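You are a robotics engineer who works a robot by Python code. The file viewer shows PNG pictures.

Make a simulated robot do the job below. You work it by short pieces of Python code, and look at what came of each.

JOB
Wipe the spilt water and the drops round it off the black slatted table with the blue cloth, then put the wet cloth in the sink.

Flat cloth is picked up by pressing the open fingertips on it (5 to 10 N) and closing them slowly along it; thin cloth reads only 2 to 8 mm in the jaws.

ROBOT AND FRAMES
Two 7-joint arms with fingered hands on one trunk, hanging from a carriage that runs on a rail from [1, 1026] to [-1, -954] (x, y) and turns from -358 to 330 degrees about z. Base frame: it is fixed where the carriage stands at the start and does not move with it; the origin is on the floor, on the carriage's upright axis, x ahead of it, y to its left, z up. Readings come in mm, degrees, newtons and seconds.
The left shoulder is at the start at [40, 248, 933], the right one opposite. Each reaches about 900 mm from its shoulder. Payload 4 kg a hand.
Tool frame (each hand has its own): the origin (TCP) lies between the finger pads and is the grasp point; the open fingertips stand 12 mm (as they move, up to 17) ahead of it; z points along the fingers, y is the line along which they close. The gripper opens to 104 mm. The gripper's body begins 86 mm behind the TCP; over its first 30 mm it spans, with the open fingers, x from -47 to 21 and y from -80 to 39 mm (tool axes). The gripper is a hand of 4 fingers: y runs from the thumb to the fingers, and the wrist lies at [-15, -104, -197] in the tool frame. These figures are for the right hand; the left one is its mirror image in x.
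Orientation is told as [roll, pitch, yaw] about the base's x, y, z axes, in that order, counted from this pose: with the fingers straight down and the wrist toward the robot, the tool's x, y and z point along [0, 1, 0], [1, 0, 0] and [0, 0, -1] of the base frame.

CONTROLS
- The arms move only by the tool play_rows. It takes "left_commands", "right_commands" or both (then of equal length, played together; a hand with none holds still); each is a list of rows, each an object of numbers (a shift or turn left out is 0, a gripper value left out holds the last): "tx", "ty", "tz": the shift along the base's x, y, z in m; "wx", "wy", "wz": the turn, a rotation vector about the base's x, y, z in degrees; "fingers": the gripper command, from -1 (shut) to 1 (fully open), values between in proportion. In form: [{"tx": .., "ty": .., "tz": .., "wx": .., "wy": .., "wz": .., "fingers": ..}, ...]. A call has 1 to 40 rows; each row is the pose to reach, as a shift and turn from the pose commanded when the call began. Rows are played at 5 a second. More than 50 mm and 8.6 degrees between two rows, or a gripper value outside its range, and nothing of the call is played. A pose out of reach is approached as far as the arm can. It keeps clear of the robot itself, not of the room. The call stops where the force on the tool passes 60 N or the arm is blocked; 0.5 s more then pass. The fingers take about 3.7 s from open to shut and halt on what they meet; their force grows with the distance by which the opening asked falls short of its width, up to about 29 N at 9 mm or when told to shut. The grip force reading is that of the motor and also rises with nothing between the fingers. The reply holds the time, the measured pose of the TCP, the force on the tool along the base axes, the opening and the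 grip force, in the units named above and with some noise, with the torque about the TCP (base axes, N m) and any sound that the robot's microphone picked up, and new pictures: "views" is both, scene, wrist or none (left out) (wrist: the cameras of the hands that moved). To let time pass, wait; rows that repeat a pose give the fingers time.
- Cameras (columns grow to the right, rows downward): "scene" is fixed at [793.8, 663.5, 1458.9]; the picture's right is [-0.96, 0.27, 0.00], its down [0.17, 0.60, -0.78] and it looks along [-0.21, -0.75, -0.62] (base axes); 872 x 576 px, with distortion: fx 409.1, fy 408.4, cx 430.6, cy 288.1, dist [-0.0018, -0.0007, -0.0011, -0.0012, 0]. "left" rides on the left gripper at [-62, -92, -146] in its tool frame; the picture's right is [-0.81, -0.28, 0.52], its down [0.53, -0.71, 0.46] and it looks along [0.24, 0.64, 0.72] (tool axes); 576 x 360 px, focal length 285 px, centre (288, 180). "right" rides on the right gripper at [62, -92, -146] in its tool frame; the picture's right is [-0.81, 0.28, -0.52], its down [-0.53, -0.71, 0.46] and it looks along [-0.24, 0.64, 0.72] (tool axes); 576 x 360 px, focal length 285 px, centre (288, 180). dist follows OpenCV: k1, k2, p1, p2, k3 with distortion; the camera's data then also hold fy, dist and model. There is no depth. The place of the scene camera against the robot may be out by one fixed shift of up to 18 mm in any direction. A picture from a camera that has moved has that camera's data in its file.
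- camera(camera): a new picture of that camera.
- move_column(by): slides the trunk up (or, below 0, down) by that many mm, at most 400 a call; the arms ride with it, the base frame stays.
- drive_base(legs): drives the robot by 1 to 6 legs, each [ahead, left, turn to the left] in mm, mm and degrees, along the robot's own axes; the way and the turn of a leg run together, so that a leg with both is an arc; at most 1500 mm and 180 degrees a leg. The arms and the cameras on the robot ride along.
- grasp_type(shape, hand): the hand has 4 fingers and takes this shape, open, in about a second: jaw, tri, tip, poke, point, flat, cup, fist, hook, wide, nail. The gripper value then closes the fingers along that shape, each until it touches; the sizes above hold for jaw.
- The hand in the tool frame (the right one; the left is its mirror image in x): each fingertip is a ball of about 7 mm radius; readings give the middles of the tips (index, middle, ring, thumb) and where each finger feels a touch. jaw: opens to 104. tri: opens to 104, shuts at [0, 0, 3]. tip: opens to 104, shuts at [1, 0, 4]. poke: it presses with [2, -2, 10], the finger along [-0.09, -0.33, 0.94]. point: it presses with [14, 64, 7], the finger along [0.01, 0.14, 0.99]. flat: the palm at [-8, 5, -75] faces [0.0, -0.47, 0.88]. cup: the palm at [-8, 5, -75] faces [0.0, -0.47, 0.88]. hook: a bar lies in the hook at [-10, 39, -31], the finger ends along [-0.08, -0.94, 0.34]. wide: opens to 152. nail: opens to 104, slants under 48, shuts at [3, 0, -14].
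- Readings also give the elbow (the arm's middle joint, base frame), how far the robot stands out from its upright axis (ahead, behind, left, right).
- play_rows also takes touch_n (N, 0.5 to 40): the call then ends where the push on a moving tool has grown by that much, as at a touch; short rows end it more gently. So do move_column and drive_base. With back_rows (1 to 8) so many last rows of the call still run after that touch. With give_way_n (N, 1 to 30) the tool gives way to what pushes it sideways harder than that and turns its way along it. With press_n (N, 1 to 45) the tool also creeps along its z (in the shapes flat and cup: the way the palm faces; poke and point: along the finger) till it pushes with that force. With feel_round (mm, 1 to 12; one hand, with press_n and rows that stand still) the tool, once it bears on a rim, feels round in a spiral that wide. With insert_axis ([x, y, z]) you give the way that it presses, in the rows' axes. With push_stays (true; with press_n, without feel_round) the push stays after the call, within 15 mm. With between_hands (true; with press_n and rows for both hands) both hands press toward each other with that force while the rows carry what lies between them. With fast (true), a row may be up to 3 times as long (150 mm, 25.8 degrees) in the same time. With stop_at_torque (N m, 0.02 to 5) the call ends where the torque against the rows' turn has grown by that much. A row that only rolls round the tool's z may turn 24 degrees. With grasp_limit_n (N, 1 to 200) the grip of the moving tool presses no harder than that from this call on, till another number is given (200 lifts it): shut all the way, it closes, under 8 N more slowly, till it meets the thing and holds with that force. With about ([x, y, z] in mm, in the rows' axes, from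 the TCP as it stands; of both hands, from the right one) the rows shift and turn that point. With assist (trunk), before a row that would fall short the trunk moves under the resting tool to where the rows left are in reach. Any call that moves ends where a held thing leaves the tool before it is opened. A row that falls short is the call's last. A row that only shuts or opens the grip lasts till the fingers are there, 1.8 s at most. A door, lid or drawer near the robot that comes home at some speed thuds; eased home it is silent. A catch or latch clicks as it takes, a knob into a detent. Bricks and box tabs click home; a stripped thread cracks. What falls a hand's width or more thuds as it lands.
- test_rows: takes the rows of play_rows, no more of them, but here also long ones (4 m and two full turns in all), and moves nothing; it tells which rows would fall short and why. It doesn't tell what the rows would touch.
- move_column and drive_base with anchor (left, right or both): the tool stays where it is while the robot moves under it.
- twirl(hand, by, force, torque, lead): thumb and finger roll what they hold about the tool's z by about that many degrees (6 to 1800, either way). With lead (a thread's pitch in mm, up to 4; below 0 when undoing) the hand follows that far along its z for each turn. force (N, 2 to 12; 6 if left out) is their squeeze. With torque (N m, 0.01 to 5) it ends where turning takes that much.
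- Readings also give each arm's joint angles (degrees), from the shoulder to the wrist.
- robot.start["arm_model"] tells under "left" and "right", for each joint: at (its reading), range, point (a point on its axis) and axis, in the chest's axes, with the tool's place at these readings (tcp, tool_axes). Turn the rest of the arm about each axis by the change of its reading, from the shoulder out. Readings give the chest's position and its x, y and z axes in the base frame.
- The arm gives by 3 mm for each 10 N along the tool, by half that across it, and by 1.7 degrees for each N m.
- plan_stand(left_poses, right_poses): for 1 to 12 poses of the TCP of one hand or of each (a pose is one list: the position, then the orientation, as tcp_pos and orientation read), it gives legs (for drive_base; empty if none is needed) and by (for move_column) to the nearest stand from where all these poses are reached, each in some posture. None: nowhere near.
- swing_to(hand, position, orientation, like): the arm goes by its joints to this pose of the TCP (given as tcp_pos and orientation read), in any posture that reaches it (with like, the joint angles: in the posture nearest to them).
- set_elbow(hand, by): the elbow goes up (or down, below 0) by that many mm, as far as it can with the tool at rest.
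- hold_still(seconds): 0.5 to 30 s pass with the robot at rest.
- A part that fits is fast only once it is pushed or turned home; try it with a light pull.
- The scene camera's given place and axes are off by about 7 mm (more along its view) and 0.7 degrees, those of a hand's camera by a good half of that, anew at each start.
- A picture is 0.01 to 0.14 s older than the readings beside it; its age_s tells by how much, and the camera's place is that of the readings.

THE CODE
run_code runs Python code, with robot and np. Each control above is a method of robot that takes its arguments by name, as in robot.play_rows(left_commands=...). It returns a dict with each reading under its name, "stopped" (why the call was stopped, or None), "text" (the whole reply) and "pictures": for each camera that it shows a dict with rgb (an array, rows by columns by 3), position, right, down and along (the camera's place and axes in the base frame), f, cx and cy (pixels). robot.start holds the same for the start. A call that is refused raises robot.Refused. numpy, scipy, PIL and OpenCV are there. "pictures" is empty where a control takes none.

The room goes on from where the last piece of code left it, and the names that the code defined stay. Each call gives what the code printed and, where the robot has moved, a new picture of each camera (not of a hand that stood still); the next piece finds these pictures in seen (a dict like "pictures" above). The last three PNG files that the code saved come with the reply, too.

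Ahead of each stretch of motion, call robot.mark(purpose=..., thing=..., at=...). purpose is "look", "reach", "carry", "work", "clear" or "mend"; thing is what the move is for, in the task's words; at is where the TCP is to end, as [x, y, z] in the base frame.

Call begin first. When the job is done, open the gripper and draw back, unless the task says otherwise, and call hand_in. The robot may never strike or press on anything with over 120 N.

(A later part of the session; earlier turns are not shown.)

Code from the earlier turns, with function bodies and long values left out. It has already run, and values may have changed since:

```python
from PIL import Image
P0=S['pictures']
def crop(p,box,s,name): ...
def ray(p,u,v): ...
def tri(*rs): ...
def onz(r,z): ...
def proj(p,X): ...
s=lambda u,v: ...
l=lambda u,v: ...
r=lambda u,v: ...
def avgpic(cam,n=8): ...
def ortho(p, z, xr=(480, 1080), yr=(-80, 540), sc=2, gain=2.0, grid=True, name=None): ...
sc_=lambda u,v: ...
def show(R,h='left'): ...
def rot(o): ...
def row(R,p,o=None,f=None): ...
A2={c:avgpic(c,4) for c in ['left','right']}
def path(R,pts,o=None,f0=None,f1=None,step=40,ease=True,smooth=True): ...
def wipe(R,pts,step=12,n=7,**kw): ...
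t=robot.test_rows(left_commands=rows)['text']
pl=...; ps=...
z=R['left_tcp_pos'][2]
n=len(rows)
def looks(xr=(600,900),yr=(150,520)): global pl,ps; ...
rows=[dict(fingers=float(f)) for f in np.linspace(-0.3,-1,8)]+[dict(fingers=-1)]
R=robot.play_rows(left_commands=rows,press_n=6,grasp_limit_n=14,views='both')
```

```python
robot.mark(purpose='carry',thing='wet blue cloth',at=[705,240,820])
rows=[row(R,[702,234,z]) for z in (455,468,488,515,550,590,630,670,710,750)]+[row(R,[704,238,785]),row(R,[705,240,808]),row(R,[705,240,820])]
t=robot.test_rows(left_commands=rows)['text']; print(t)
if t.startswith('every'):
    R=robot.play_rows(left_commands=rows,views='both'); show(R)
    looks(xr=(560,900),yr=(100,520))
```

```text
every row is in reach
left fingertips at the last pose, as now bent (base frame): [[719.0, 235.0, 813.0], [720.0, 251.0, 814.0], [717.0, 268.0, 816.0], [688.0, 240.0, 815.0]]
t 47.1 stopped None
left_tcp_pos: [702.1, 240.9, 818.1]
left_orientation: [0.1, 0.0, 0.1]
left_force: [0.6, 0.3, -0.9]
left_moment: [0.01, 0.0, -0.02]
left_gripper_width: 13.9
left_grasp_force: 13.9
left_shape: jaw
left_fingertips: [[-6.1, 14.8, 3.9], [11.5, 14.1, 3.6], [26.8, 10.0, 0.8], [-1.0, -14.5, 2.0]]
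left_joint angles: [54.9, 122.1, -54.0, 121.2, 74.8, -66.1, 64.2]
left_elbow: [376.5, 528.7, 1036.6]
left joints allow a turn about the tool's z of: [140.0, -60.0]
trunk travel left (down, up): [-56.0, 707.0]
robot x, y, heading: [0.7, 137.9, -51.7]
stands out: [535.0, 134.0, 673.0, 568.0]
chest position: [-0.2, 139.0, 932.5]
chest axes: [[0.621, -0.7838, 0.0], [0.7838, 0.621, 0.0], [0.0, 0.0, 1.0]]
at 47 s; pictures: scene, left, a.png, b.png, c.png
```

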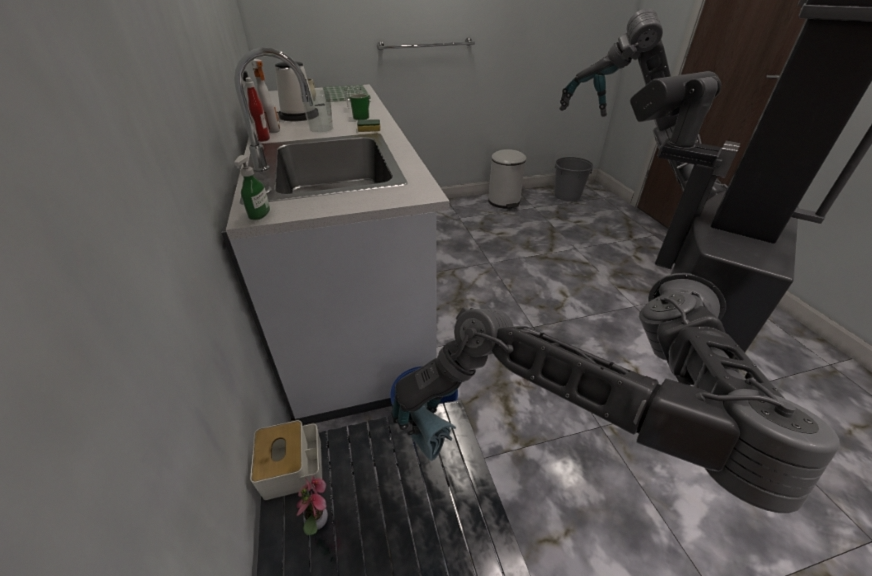

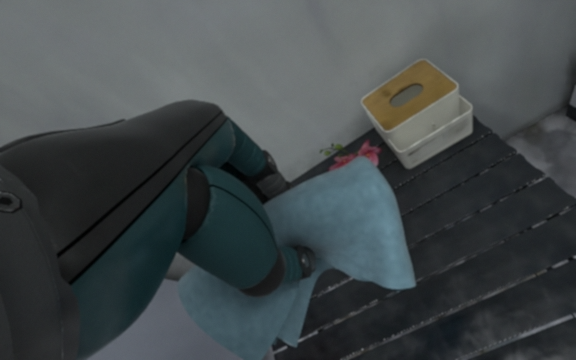

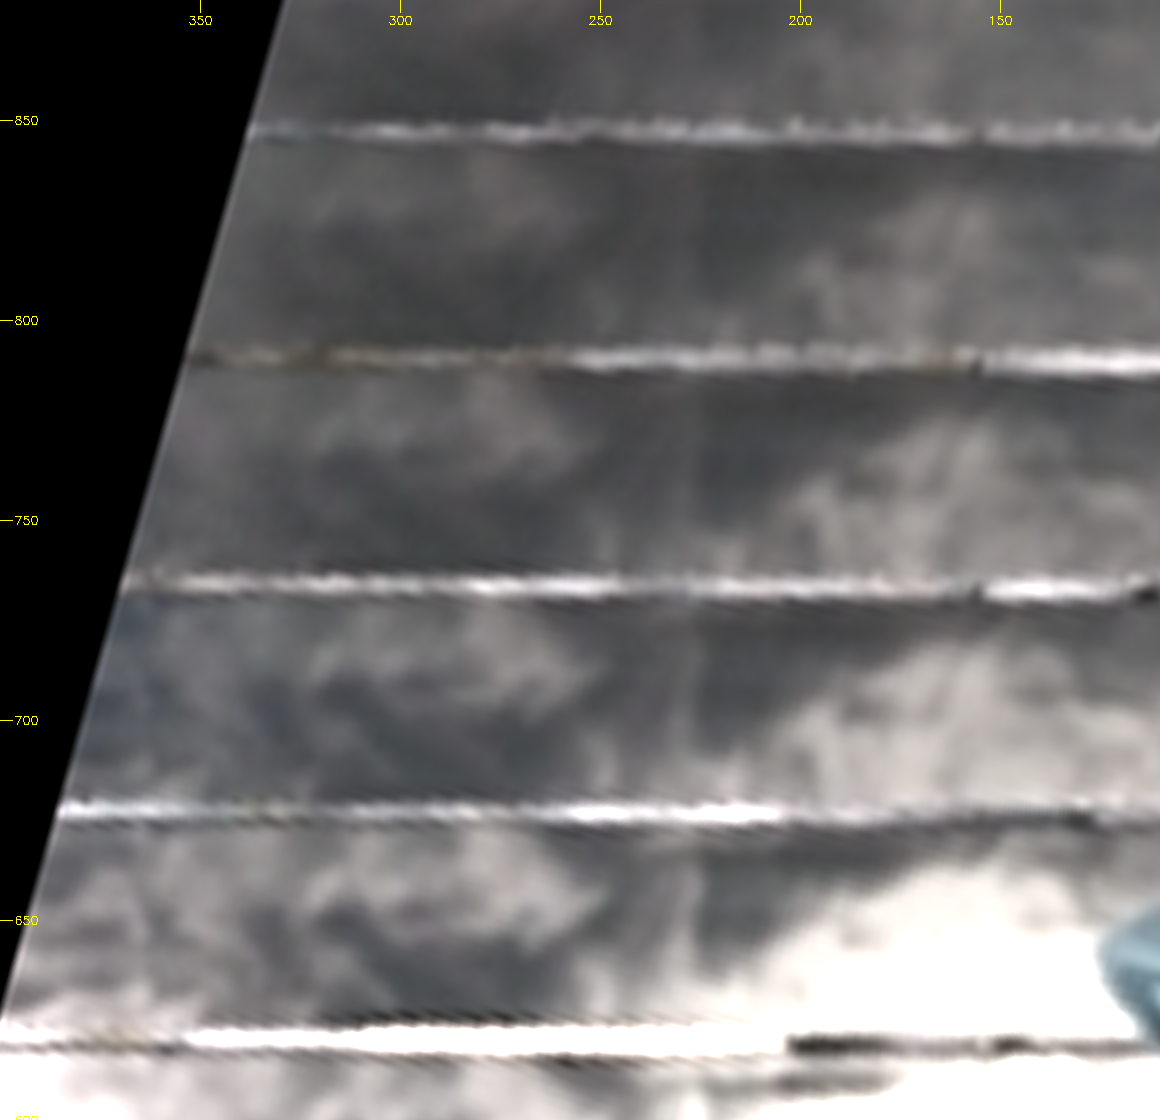

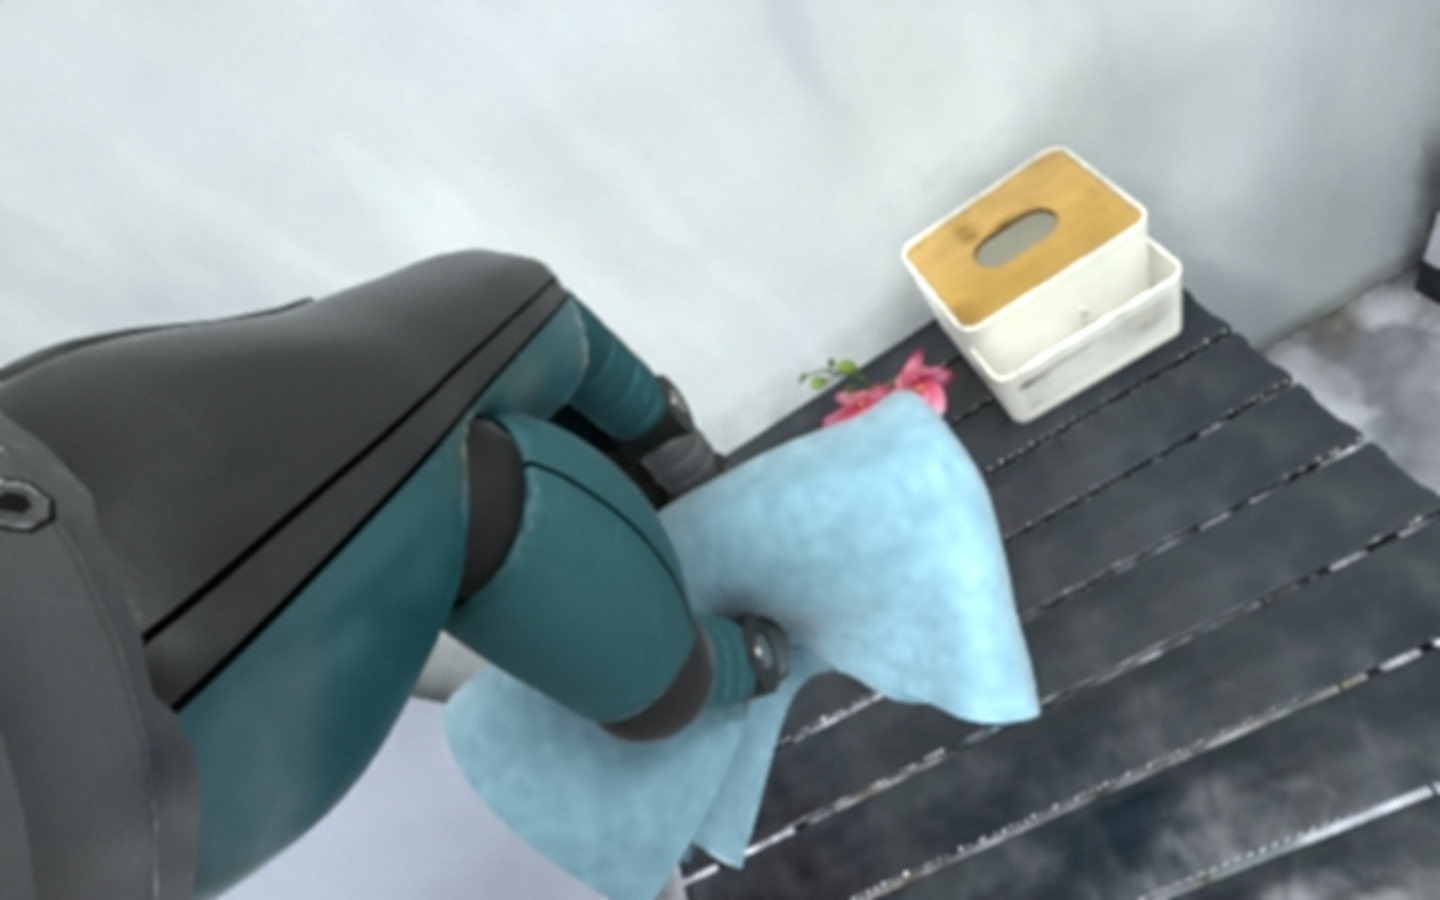

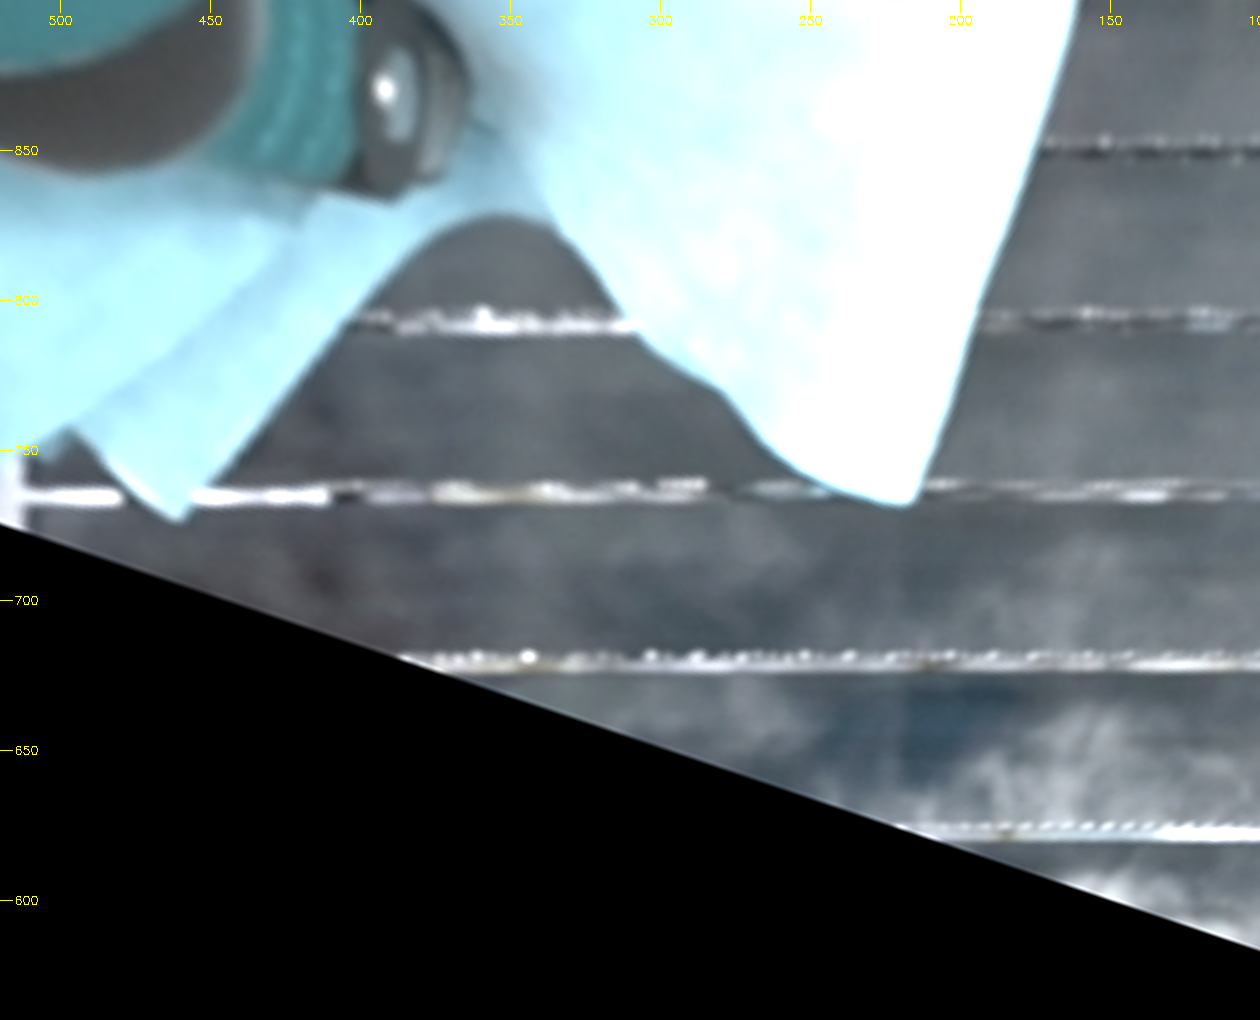

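```python
L2=A2['left']
print('drain',tri(ray(L2,340,76),ray(P0['right'],394,263)))
print('counter corner',tri(ray(L2,464,172),ray(P0['scene'],448,201),ray(A2['right'],66,37)))
print('sink rim corner',tri(ray(L2,403,94),ray(P0['scene'],406,184),ray(P0['right'],355,304)))
print('tap base',tri(ray(L2,251,45),ray(P0['scene'],260,168)))
print('floor corner',tri(ray(L2,316,40),sc_(335,595)))
for uv in [(245,104),(388,78),(287,0),(404,0)]: print(onz(ray(L2,*uv),907))
for uv in [(402,258),(385,170),(330,85),(230,40)]:
    o,d=sc_(*uv); print([ (o+d*(y-o[1])/d[1]).round() for y in (-700,-780,-860)])
Image.fromarray(np.clip(L2['rgb']*1.6,0,255).astype(np.uint8)).crop((150,0,500,200)).resize((1400,800),Image.BICUBIC).save('a.png')
```

```text
drain (array([ 769.6, -757. ,  780. ]), [0.2, 0.2])
counter corner (array([ 449. , -382.6,  912.8]), [4.6, 2.3, 3.2])
sink rim corner (array([ 544.4, -534.2,  912.5]), [1.5, 3.9, 3.6])
tap base (array([ 994.5, -787.9,  920.7]), [9.7, 9.7])
floor corner (array([ 916.5, -970.4,  754. ]), [7.9, 7.9])
[ 943.8 -585.9  907. ]
[ 578.1 -584.7  907. ]
[ 955.1 -995.3  907. ]
[ 579.4 -799.3  907. ]
[array([ 792., -700., 1124.]), array([ 792., -780., 1104.]), array([ 792., -860., 1085.])]
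[array([ 794., -700., 1185.]), array([ 794., -780., 1169.]), array([ 794., -860., 1152.])]
[array([ 821., -700., 1241.]), array([ 822., -780., 1228.]), array([ 824., -860., 1215.])]
[array([ 881., -700., 1271.]), array([ 886., -780., 1260.]), array([ 891., -860., 1249.])]
at 47 s; pictures: a.png
```

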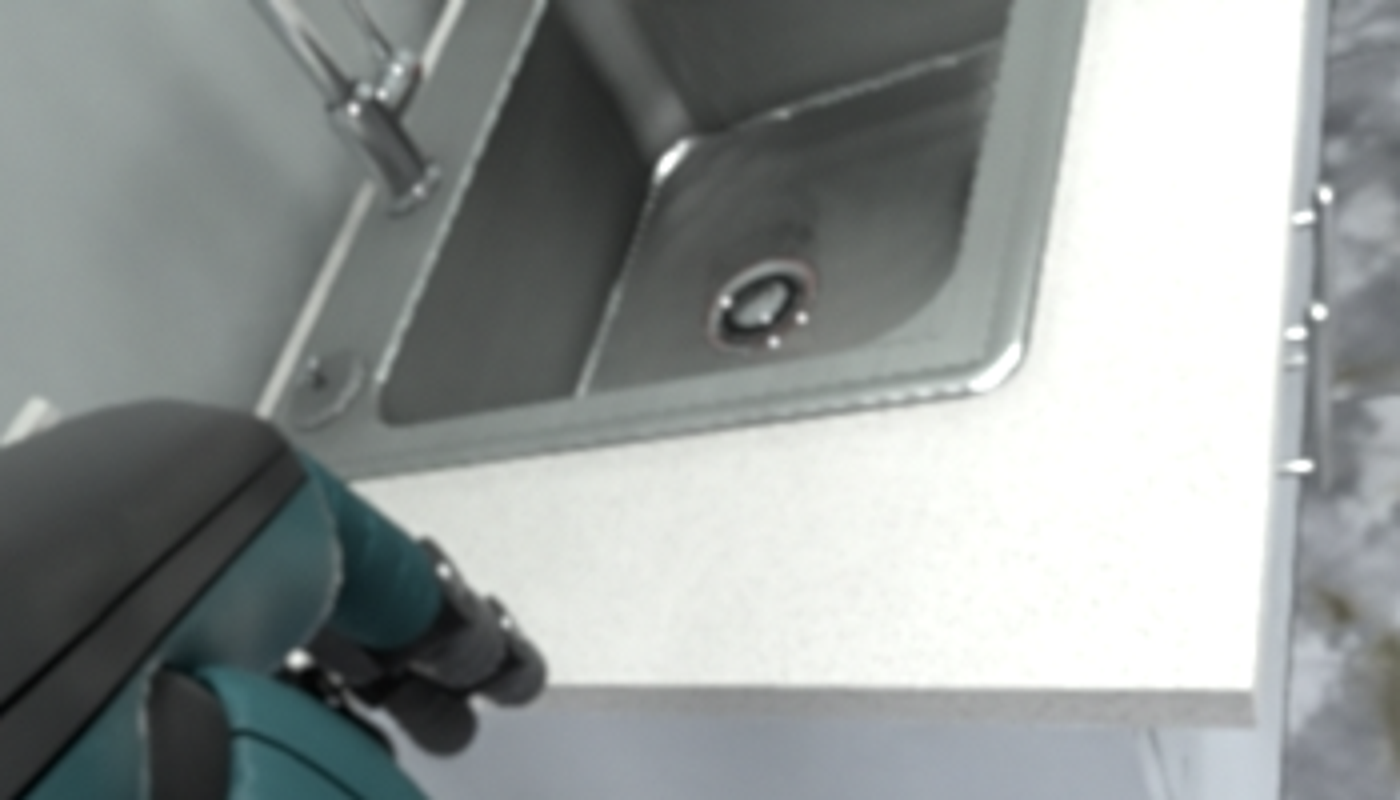

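```python
robot.mark(purpose='carry',thing='wet blue cloth to the sink',at=[702,-700,1020])
R=robot.move_column(by=205); show(R)
pl=avgpic('left',8); ortho(pl,436,xr=(560,900),yr=(100,520),sc=3,name='c.png',gain=3);
```

```text
t 50.3 stopped None
left_tcp_pos: [702.9, 240.4, 1020.3]
left_orientation: [0.1, 0.0, 0.1]
left_force: [-0.3, -0.5, -0.4]
left_moment: [0.02, -0.04, -0.04]
left_gripper_width: 13.9
left_grasp_force: 14.0
left_shape: jaw
left_fingertips: [[-6.1, 14.8, 3.9], [11.5, 14.1, 3.6], [26.8, 10.0, 0.8], [-1.0, -14.5, 2.0]]
left_joint angles: [56.0, 121.5, -54.8, 121.2, 74.2, -66.7, 64.2]
left_elbow: [377.4, 531.4, 1237.5]
trunk travel left (down, up): [-261.0, 502.0]
robot x, y, heading: [0.7, 137.9, -51.7]
stands out: [535.0, 133.0, 673.0, 568.0]
chest position: [-1.1, 138.5, 1138.0]
chest axes: [[0.621, -0.7838, 0.0], [0.7838, 0.621, 0.0], [0.0, 0.0, 1.0]]
at 50 s; pictures: scene, right, left, c.png
```

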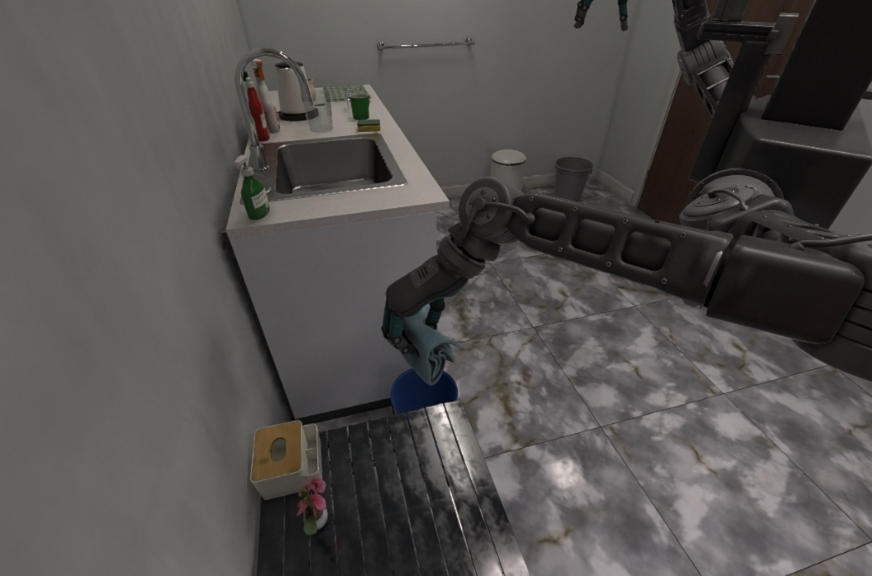

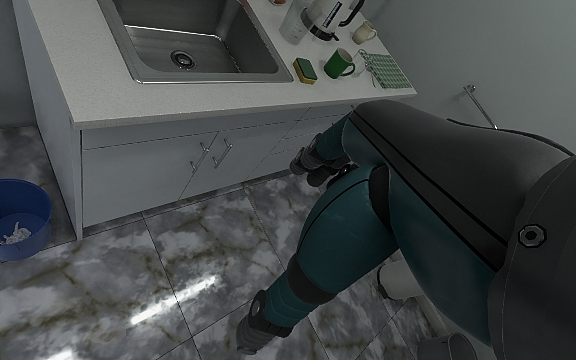

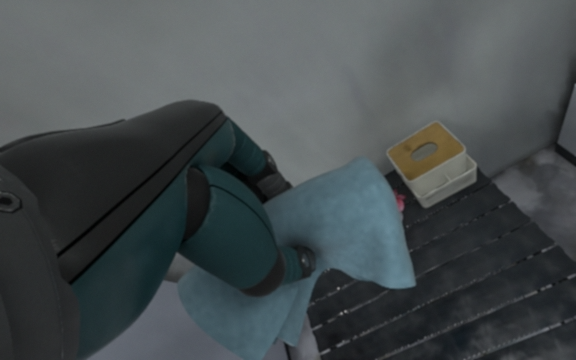

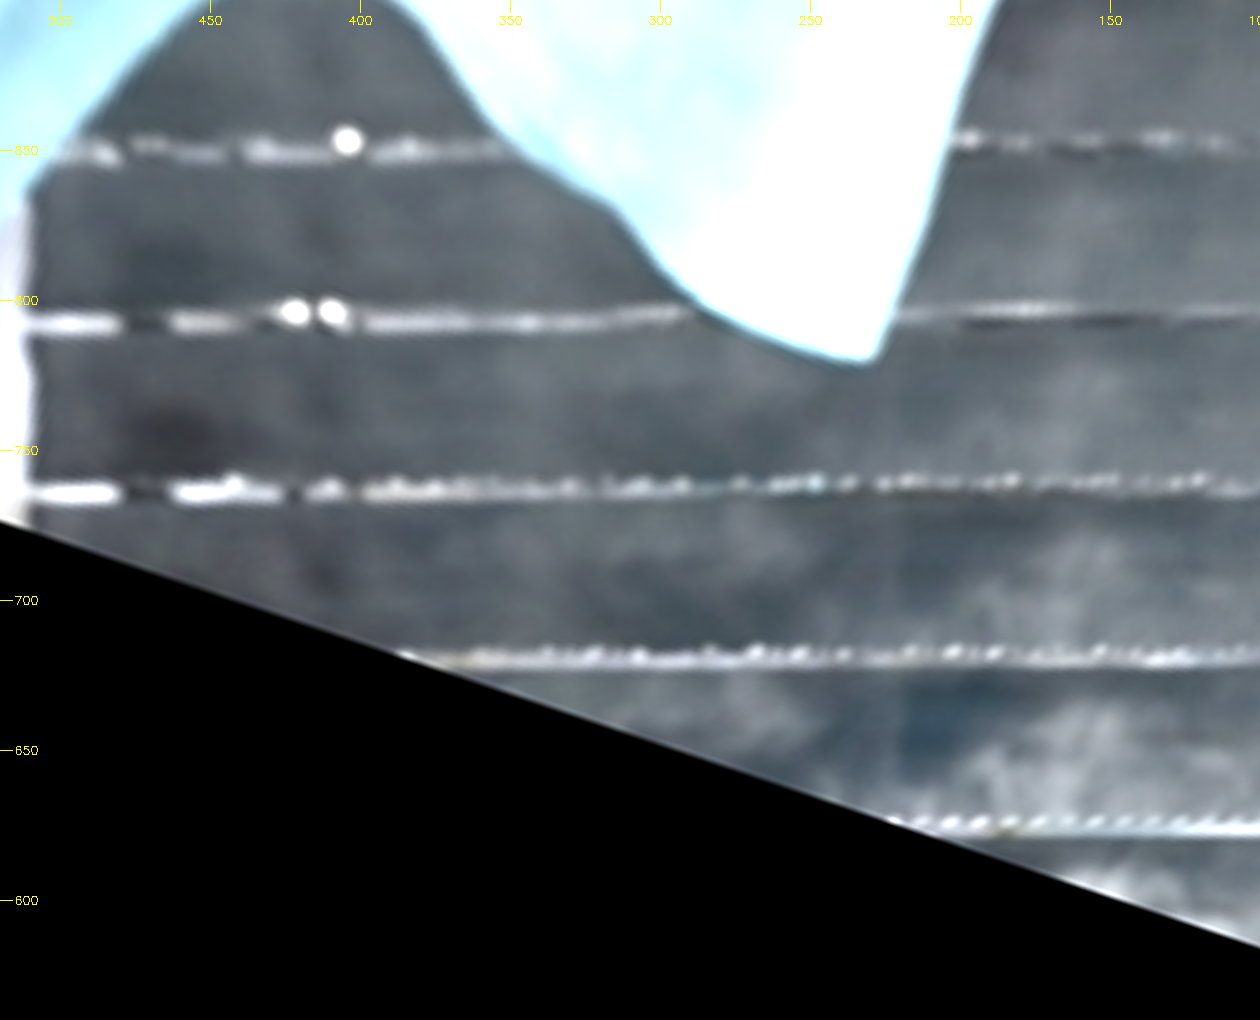

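```python
pr=seen['right']
print('drain',tri(ray(L2,340,76),ray(P0['right'],394,263),ray(pr,183,60)))
h=np.radians(R['robot x, y, heading'][2]); dy=-940
R=robot.drive_base(legs=[[dy*np.sin(h),dy*np.cos(h),0]]); show(R)
crop(R['pictures']['scene'],(210,0,520,250),4,'a.png')
print(robot.test_rows(left_commands=[row(R,[712,-712,900],[0,0,0]),row(R,[740,-725,790],[0,0,0]),row(R,[740,-725,765],[0,0,0])])['text'])
```

```text
drain (array([ 788.3, -784.2,  755.6]), [1.6, 1.9, 0.9])
t 55.5 stopped None
left_tcp_pos: [699.1, -675.4, 1022.3]
left_orientation: [0.1, -0.2, 0.9]
left_force: [-0.8, 0.2, 0.6]
left_moment: [-0.01, 0.01, 0.01]
left_gripper_width: 13.9
left_grasp_force: 13.4
left_shape: jaw
left_fingertips: [[-6.1, 14.8, 3.9], [11.5, 14.1, 3.6], [26.8, 10.0, 0.8], [-1.0, -14.5, 2.0]]
left_joint angles: [56.0, 121.5, -54.7, 121.1, 74.3, -66.7, 64.1]
left_elbow: [371.7, -393.4, 1236.0]
trunk travel left (down, up): [-260.0, 503.0]
robot x, y, heading: [-2.2, -790.4, -50.6]
stands out: [535.0, 133.0, 673.0, 568.0]
chest position: [-1.4, -789.0, 1138.3]
chest axes: [[0.6321, -0.7749, 0.0], [0.7749, 0.6321, -0.0002], [0.0002, 0.0001, 1.0]]
every row is in reach
left fingertips at the last pose, as now bent (base frame): [[755.0, -732.0, 760.0], [754.0, -715.0, 760.0], [750.0, -699.0, 763.0], [725.0, -727.0, 762.0]]
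at 56 s; pictures: scene, right, left, a.png
```

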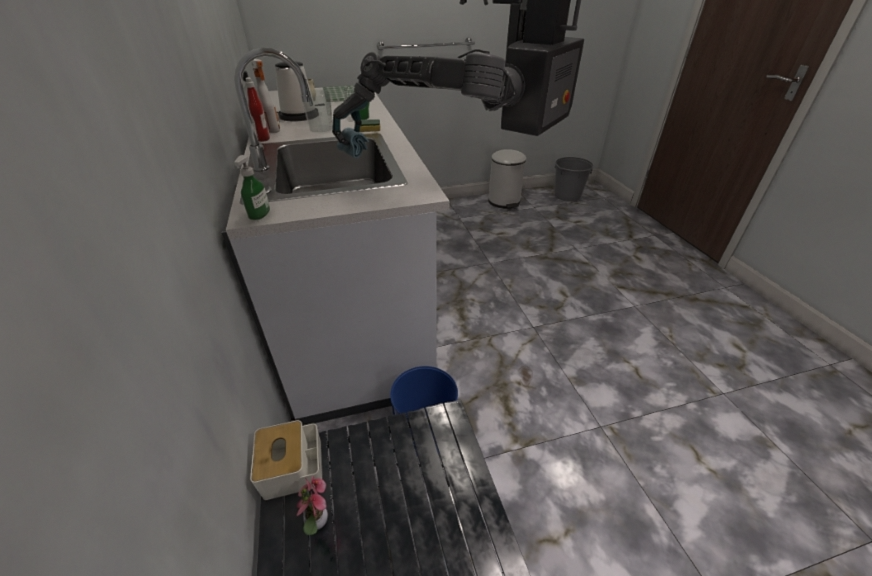

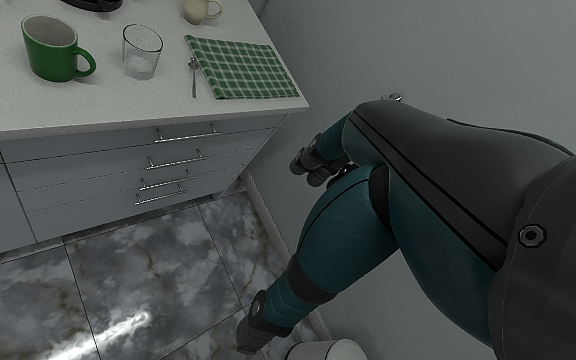

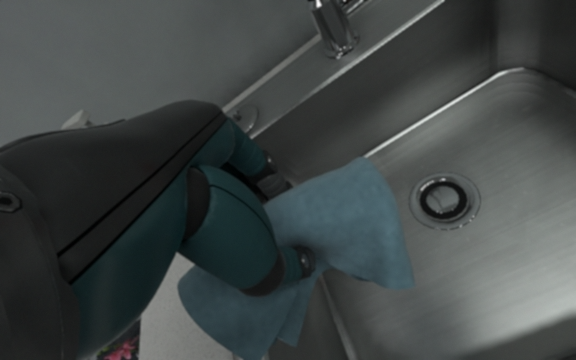

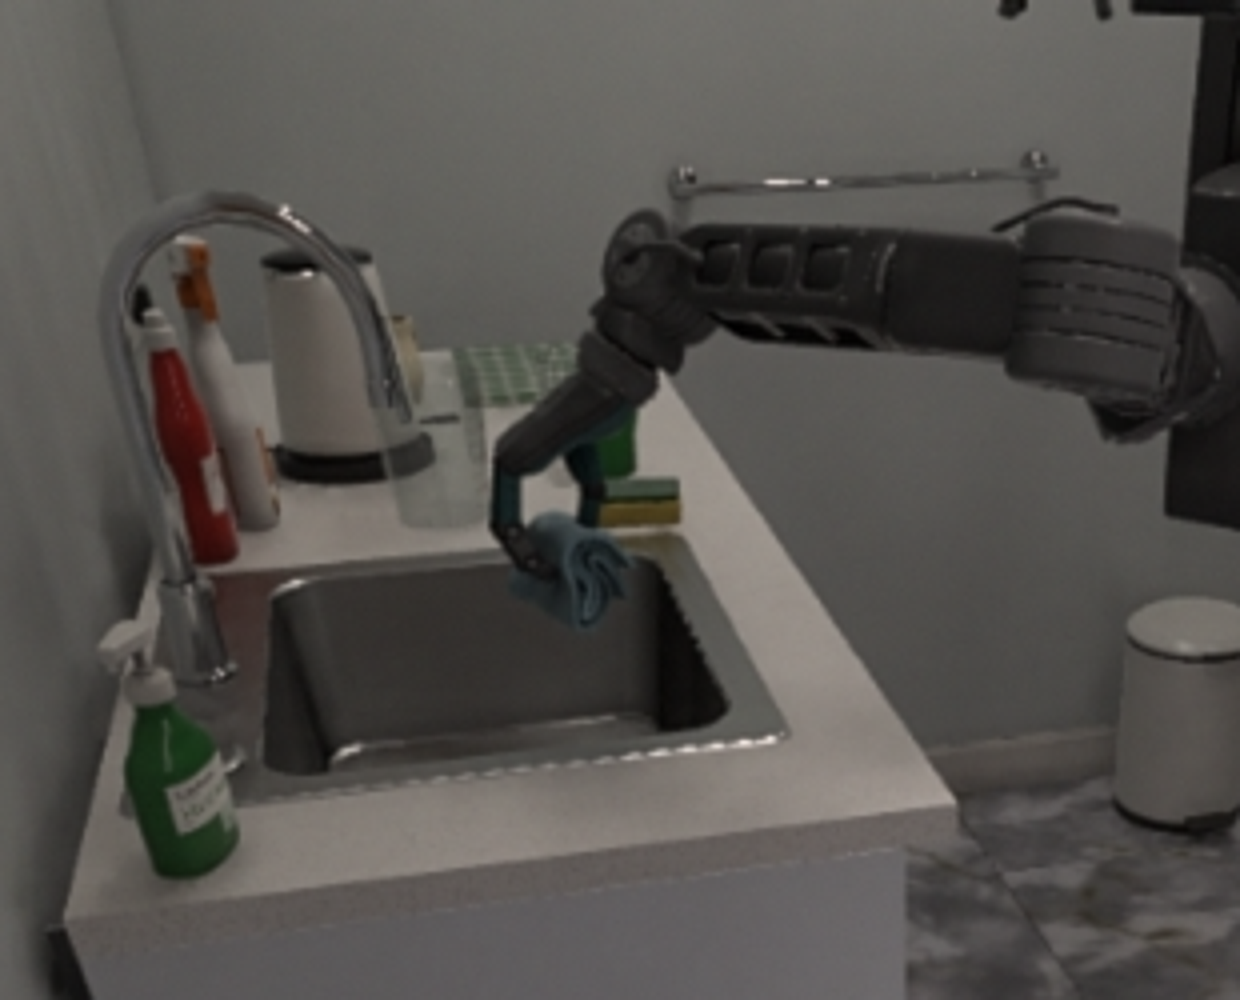

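```python
print('drain',tri(ray(L2,340,76),ray(seen['left'],444,200),ray(pr,183,60)))
robot.mark(purpose='carry',thing='wet blue cloth into the sink',at=[742,-745,788])
rows=path(R,[[706,-728,965],[742,-745,870],[742,-745,788]],[0,0,0],step=28)
R=robot.play_rows(left_commands=rows,views='both'); show(R)
crop(R['pictures']['scene'],(210,0,520,250),4,'a.png')
```

```text
drain (array([ 796.9, -799.1,  742.4]), [1.1, 6.4, 7.3])
t 58.4 stopped None
left_tcp_pos: [740.4, -743.5, 785.2]
left_orientation: [0.1, 0.0, -0.3]
left_force: [1.2, -0.2, -0.2]
left_moment: [0.0, -0.01, 0.02]
left_gripper_width: 13.9
left_grasp_force: 13.9
left_shape: jaw
left_fingertips: [[-6.1, 14.8, 3.9], [11.5, 14.1, 3.6], [26.8, 10.0, 0.8], [-1.0, -14.5, 2.0]]
left_joint angles: [39.6, 95.2, -67.2, 106.7, 43.1, -52.9, 87.5]
left_elbow: [472.6, -463.7, 1145.6]
left joints allow a turn about the tool's z of: [30.0, -120.0]
trunk travel left (down, up): [-260.0, 503.0]
robot x, y, heading: [-2.2, -790.6, -50.6]
stands out: [535.0, 94.0, 663.0, 568.0]
chest position: [-1.3, -789.0, 1138.3]
chest axes: [[0.6321, -0.7749, -0.0001], [0.7749, 0.6321, 0.0], [0.0001, 0.0, 1.0]]
at 58 s; pictures: scene, left, a.png
```

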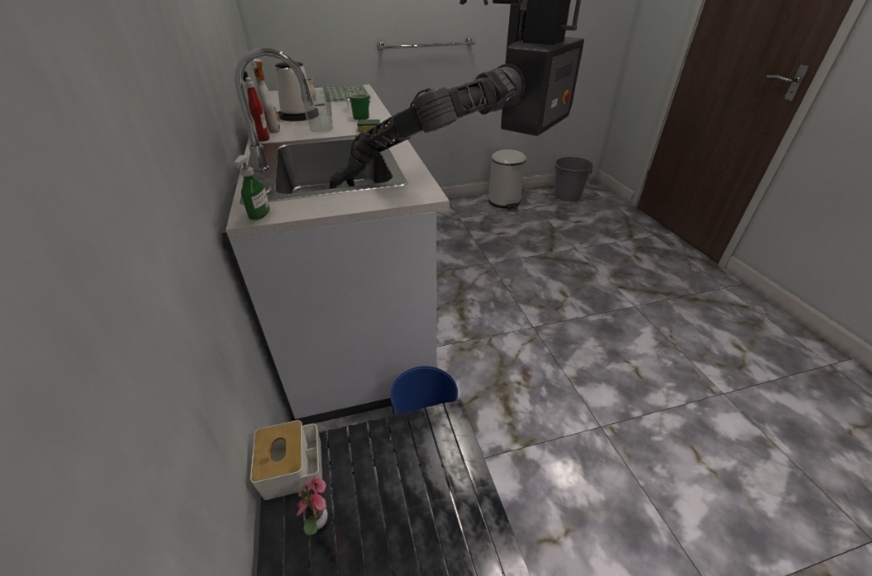

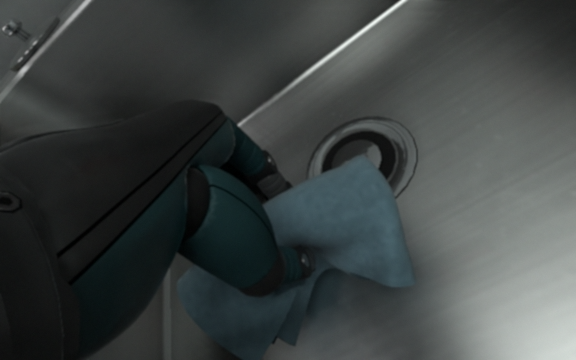

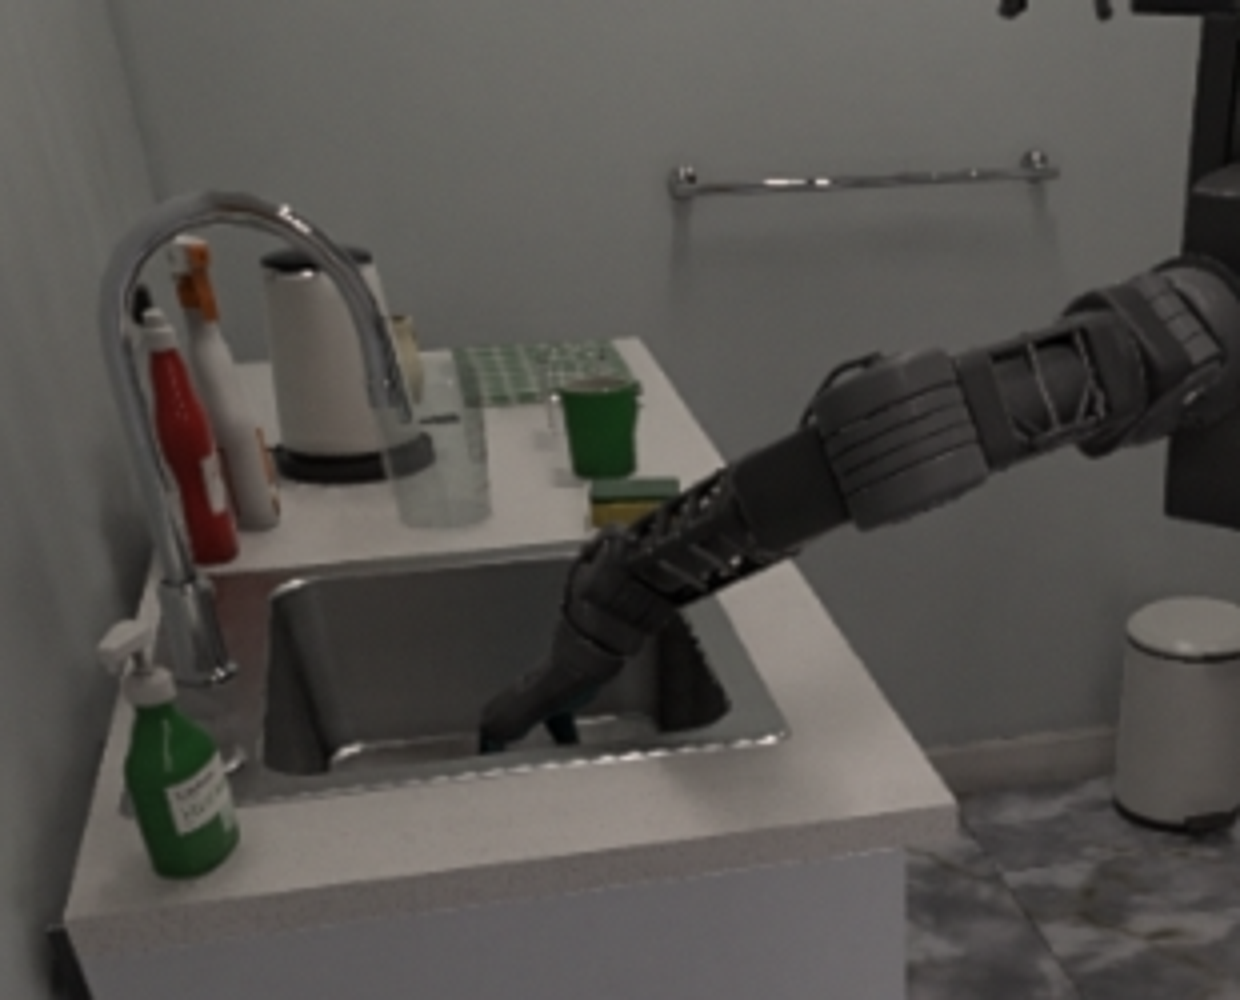

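```python
robot.mark(purpose='clear',thing='wet blue cloth in the sink',at=[610,-700,1050])
rows=[row(R,[740,-744,779],f=-1)]+[row(R,[740,-744,775],f=f) for f in np.linspace(-0.7,0.7,10)]
rows+=path(R,[[738,-744,870],[695,-725,970],[610,-700,1050]],f0=1,f1=1,step=30)
print(len(rows),robot.test_rows(left_commands=rows)['text'])
R=robot.play_rows(left_commands=rows,views='both'); show(R)
ps=avgpic('scene',10)
ortho(ps,434,xr=(500,1070),yr=(-50,430),sc=2,name='a.png',gain=2.5);
```

```text
24 every row is in reach
left fingertips at the last pose, as now bent (base frame): [[627.0, -708.0, 1048.0], [626.0, -691.0, 1048.0], [622.0, -675.0, 1051.0], [597.0, -703.0, 1049.0]]
t 66.3 stopped None
left_tcp_pos: [614.1, -702.8, 1053.5]
left_orientation: [0.1, -0.1, -0.2]
left_force: [0.3, -0.6, 0.2]
left_moment: [-0.03, -0.02, -0.02]
left_gripper_width: 97.9
left_grasp_force: 0.1
left_shape: jaw
left_fingertips: [[-5.7, 57.3, 4.0], [10.5, 59.8, 4.7], [28.4, 60.0, 0.1], [0.4, -60.0, 2.6]]
left_joint angles: [60.4, 126.7, -48.4, 135.5, 79.3, -74.9, 70.5]
left_elbow: [338.1, -377.6, 1241.7]
left joints allow a turn about the tool's z of: [160.0, -130.0]
trunk travel left (down, up): [-260.0, 503.0]
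robot x, y, heading: [-2.2, -790.6, -50.6]
stands out: [535.0, 167.0, 607.0, 568.0]
chest position: [-1.3, -789.0, 1138.2]
chest axes: [[0.6321, -0.7749, 0.0], [0.7749, 0.6321, 0.0], [0.0, 0.0, 1.0]]
at 71 s; pictures: scene, left, a.png
```

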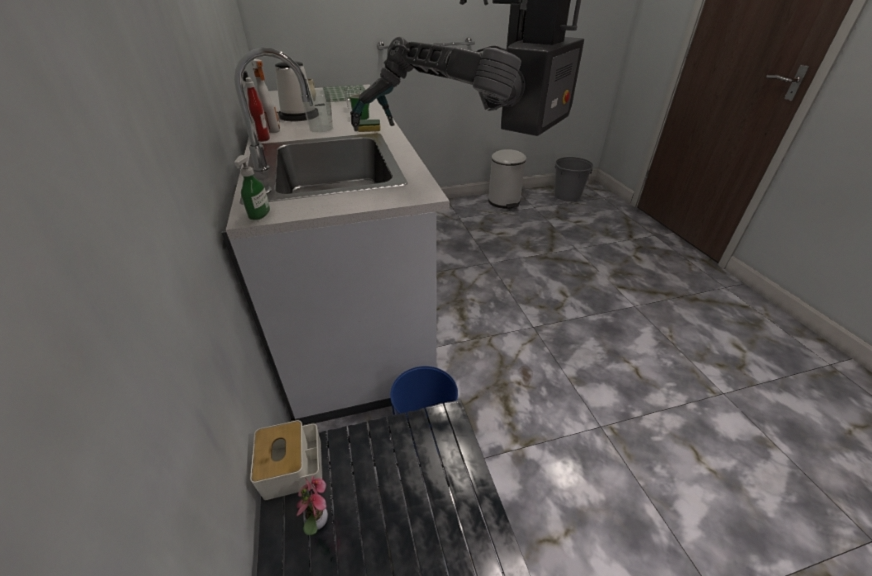

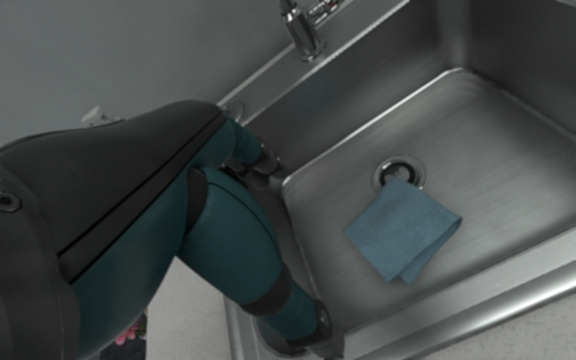

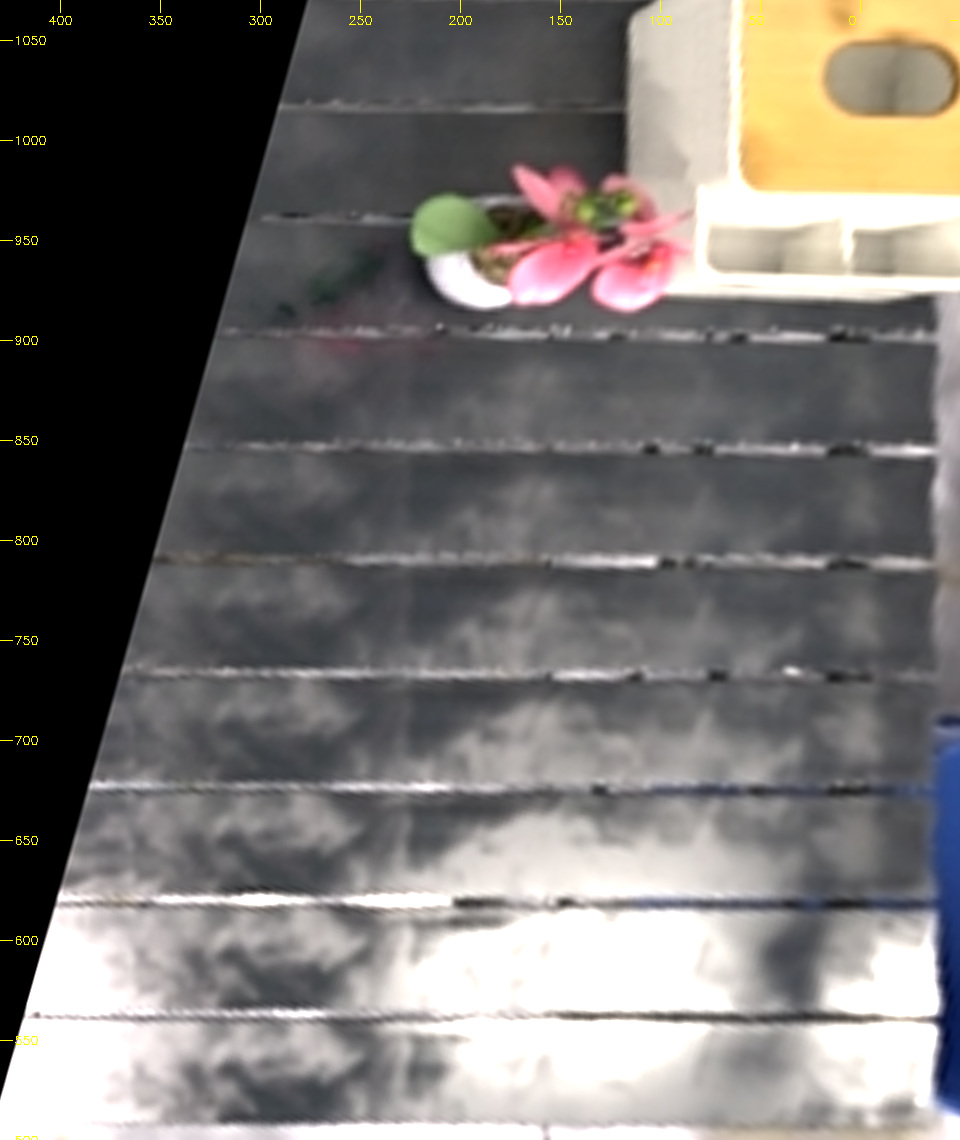

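Request:
hand_in()

```text
Handed in.
```

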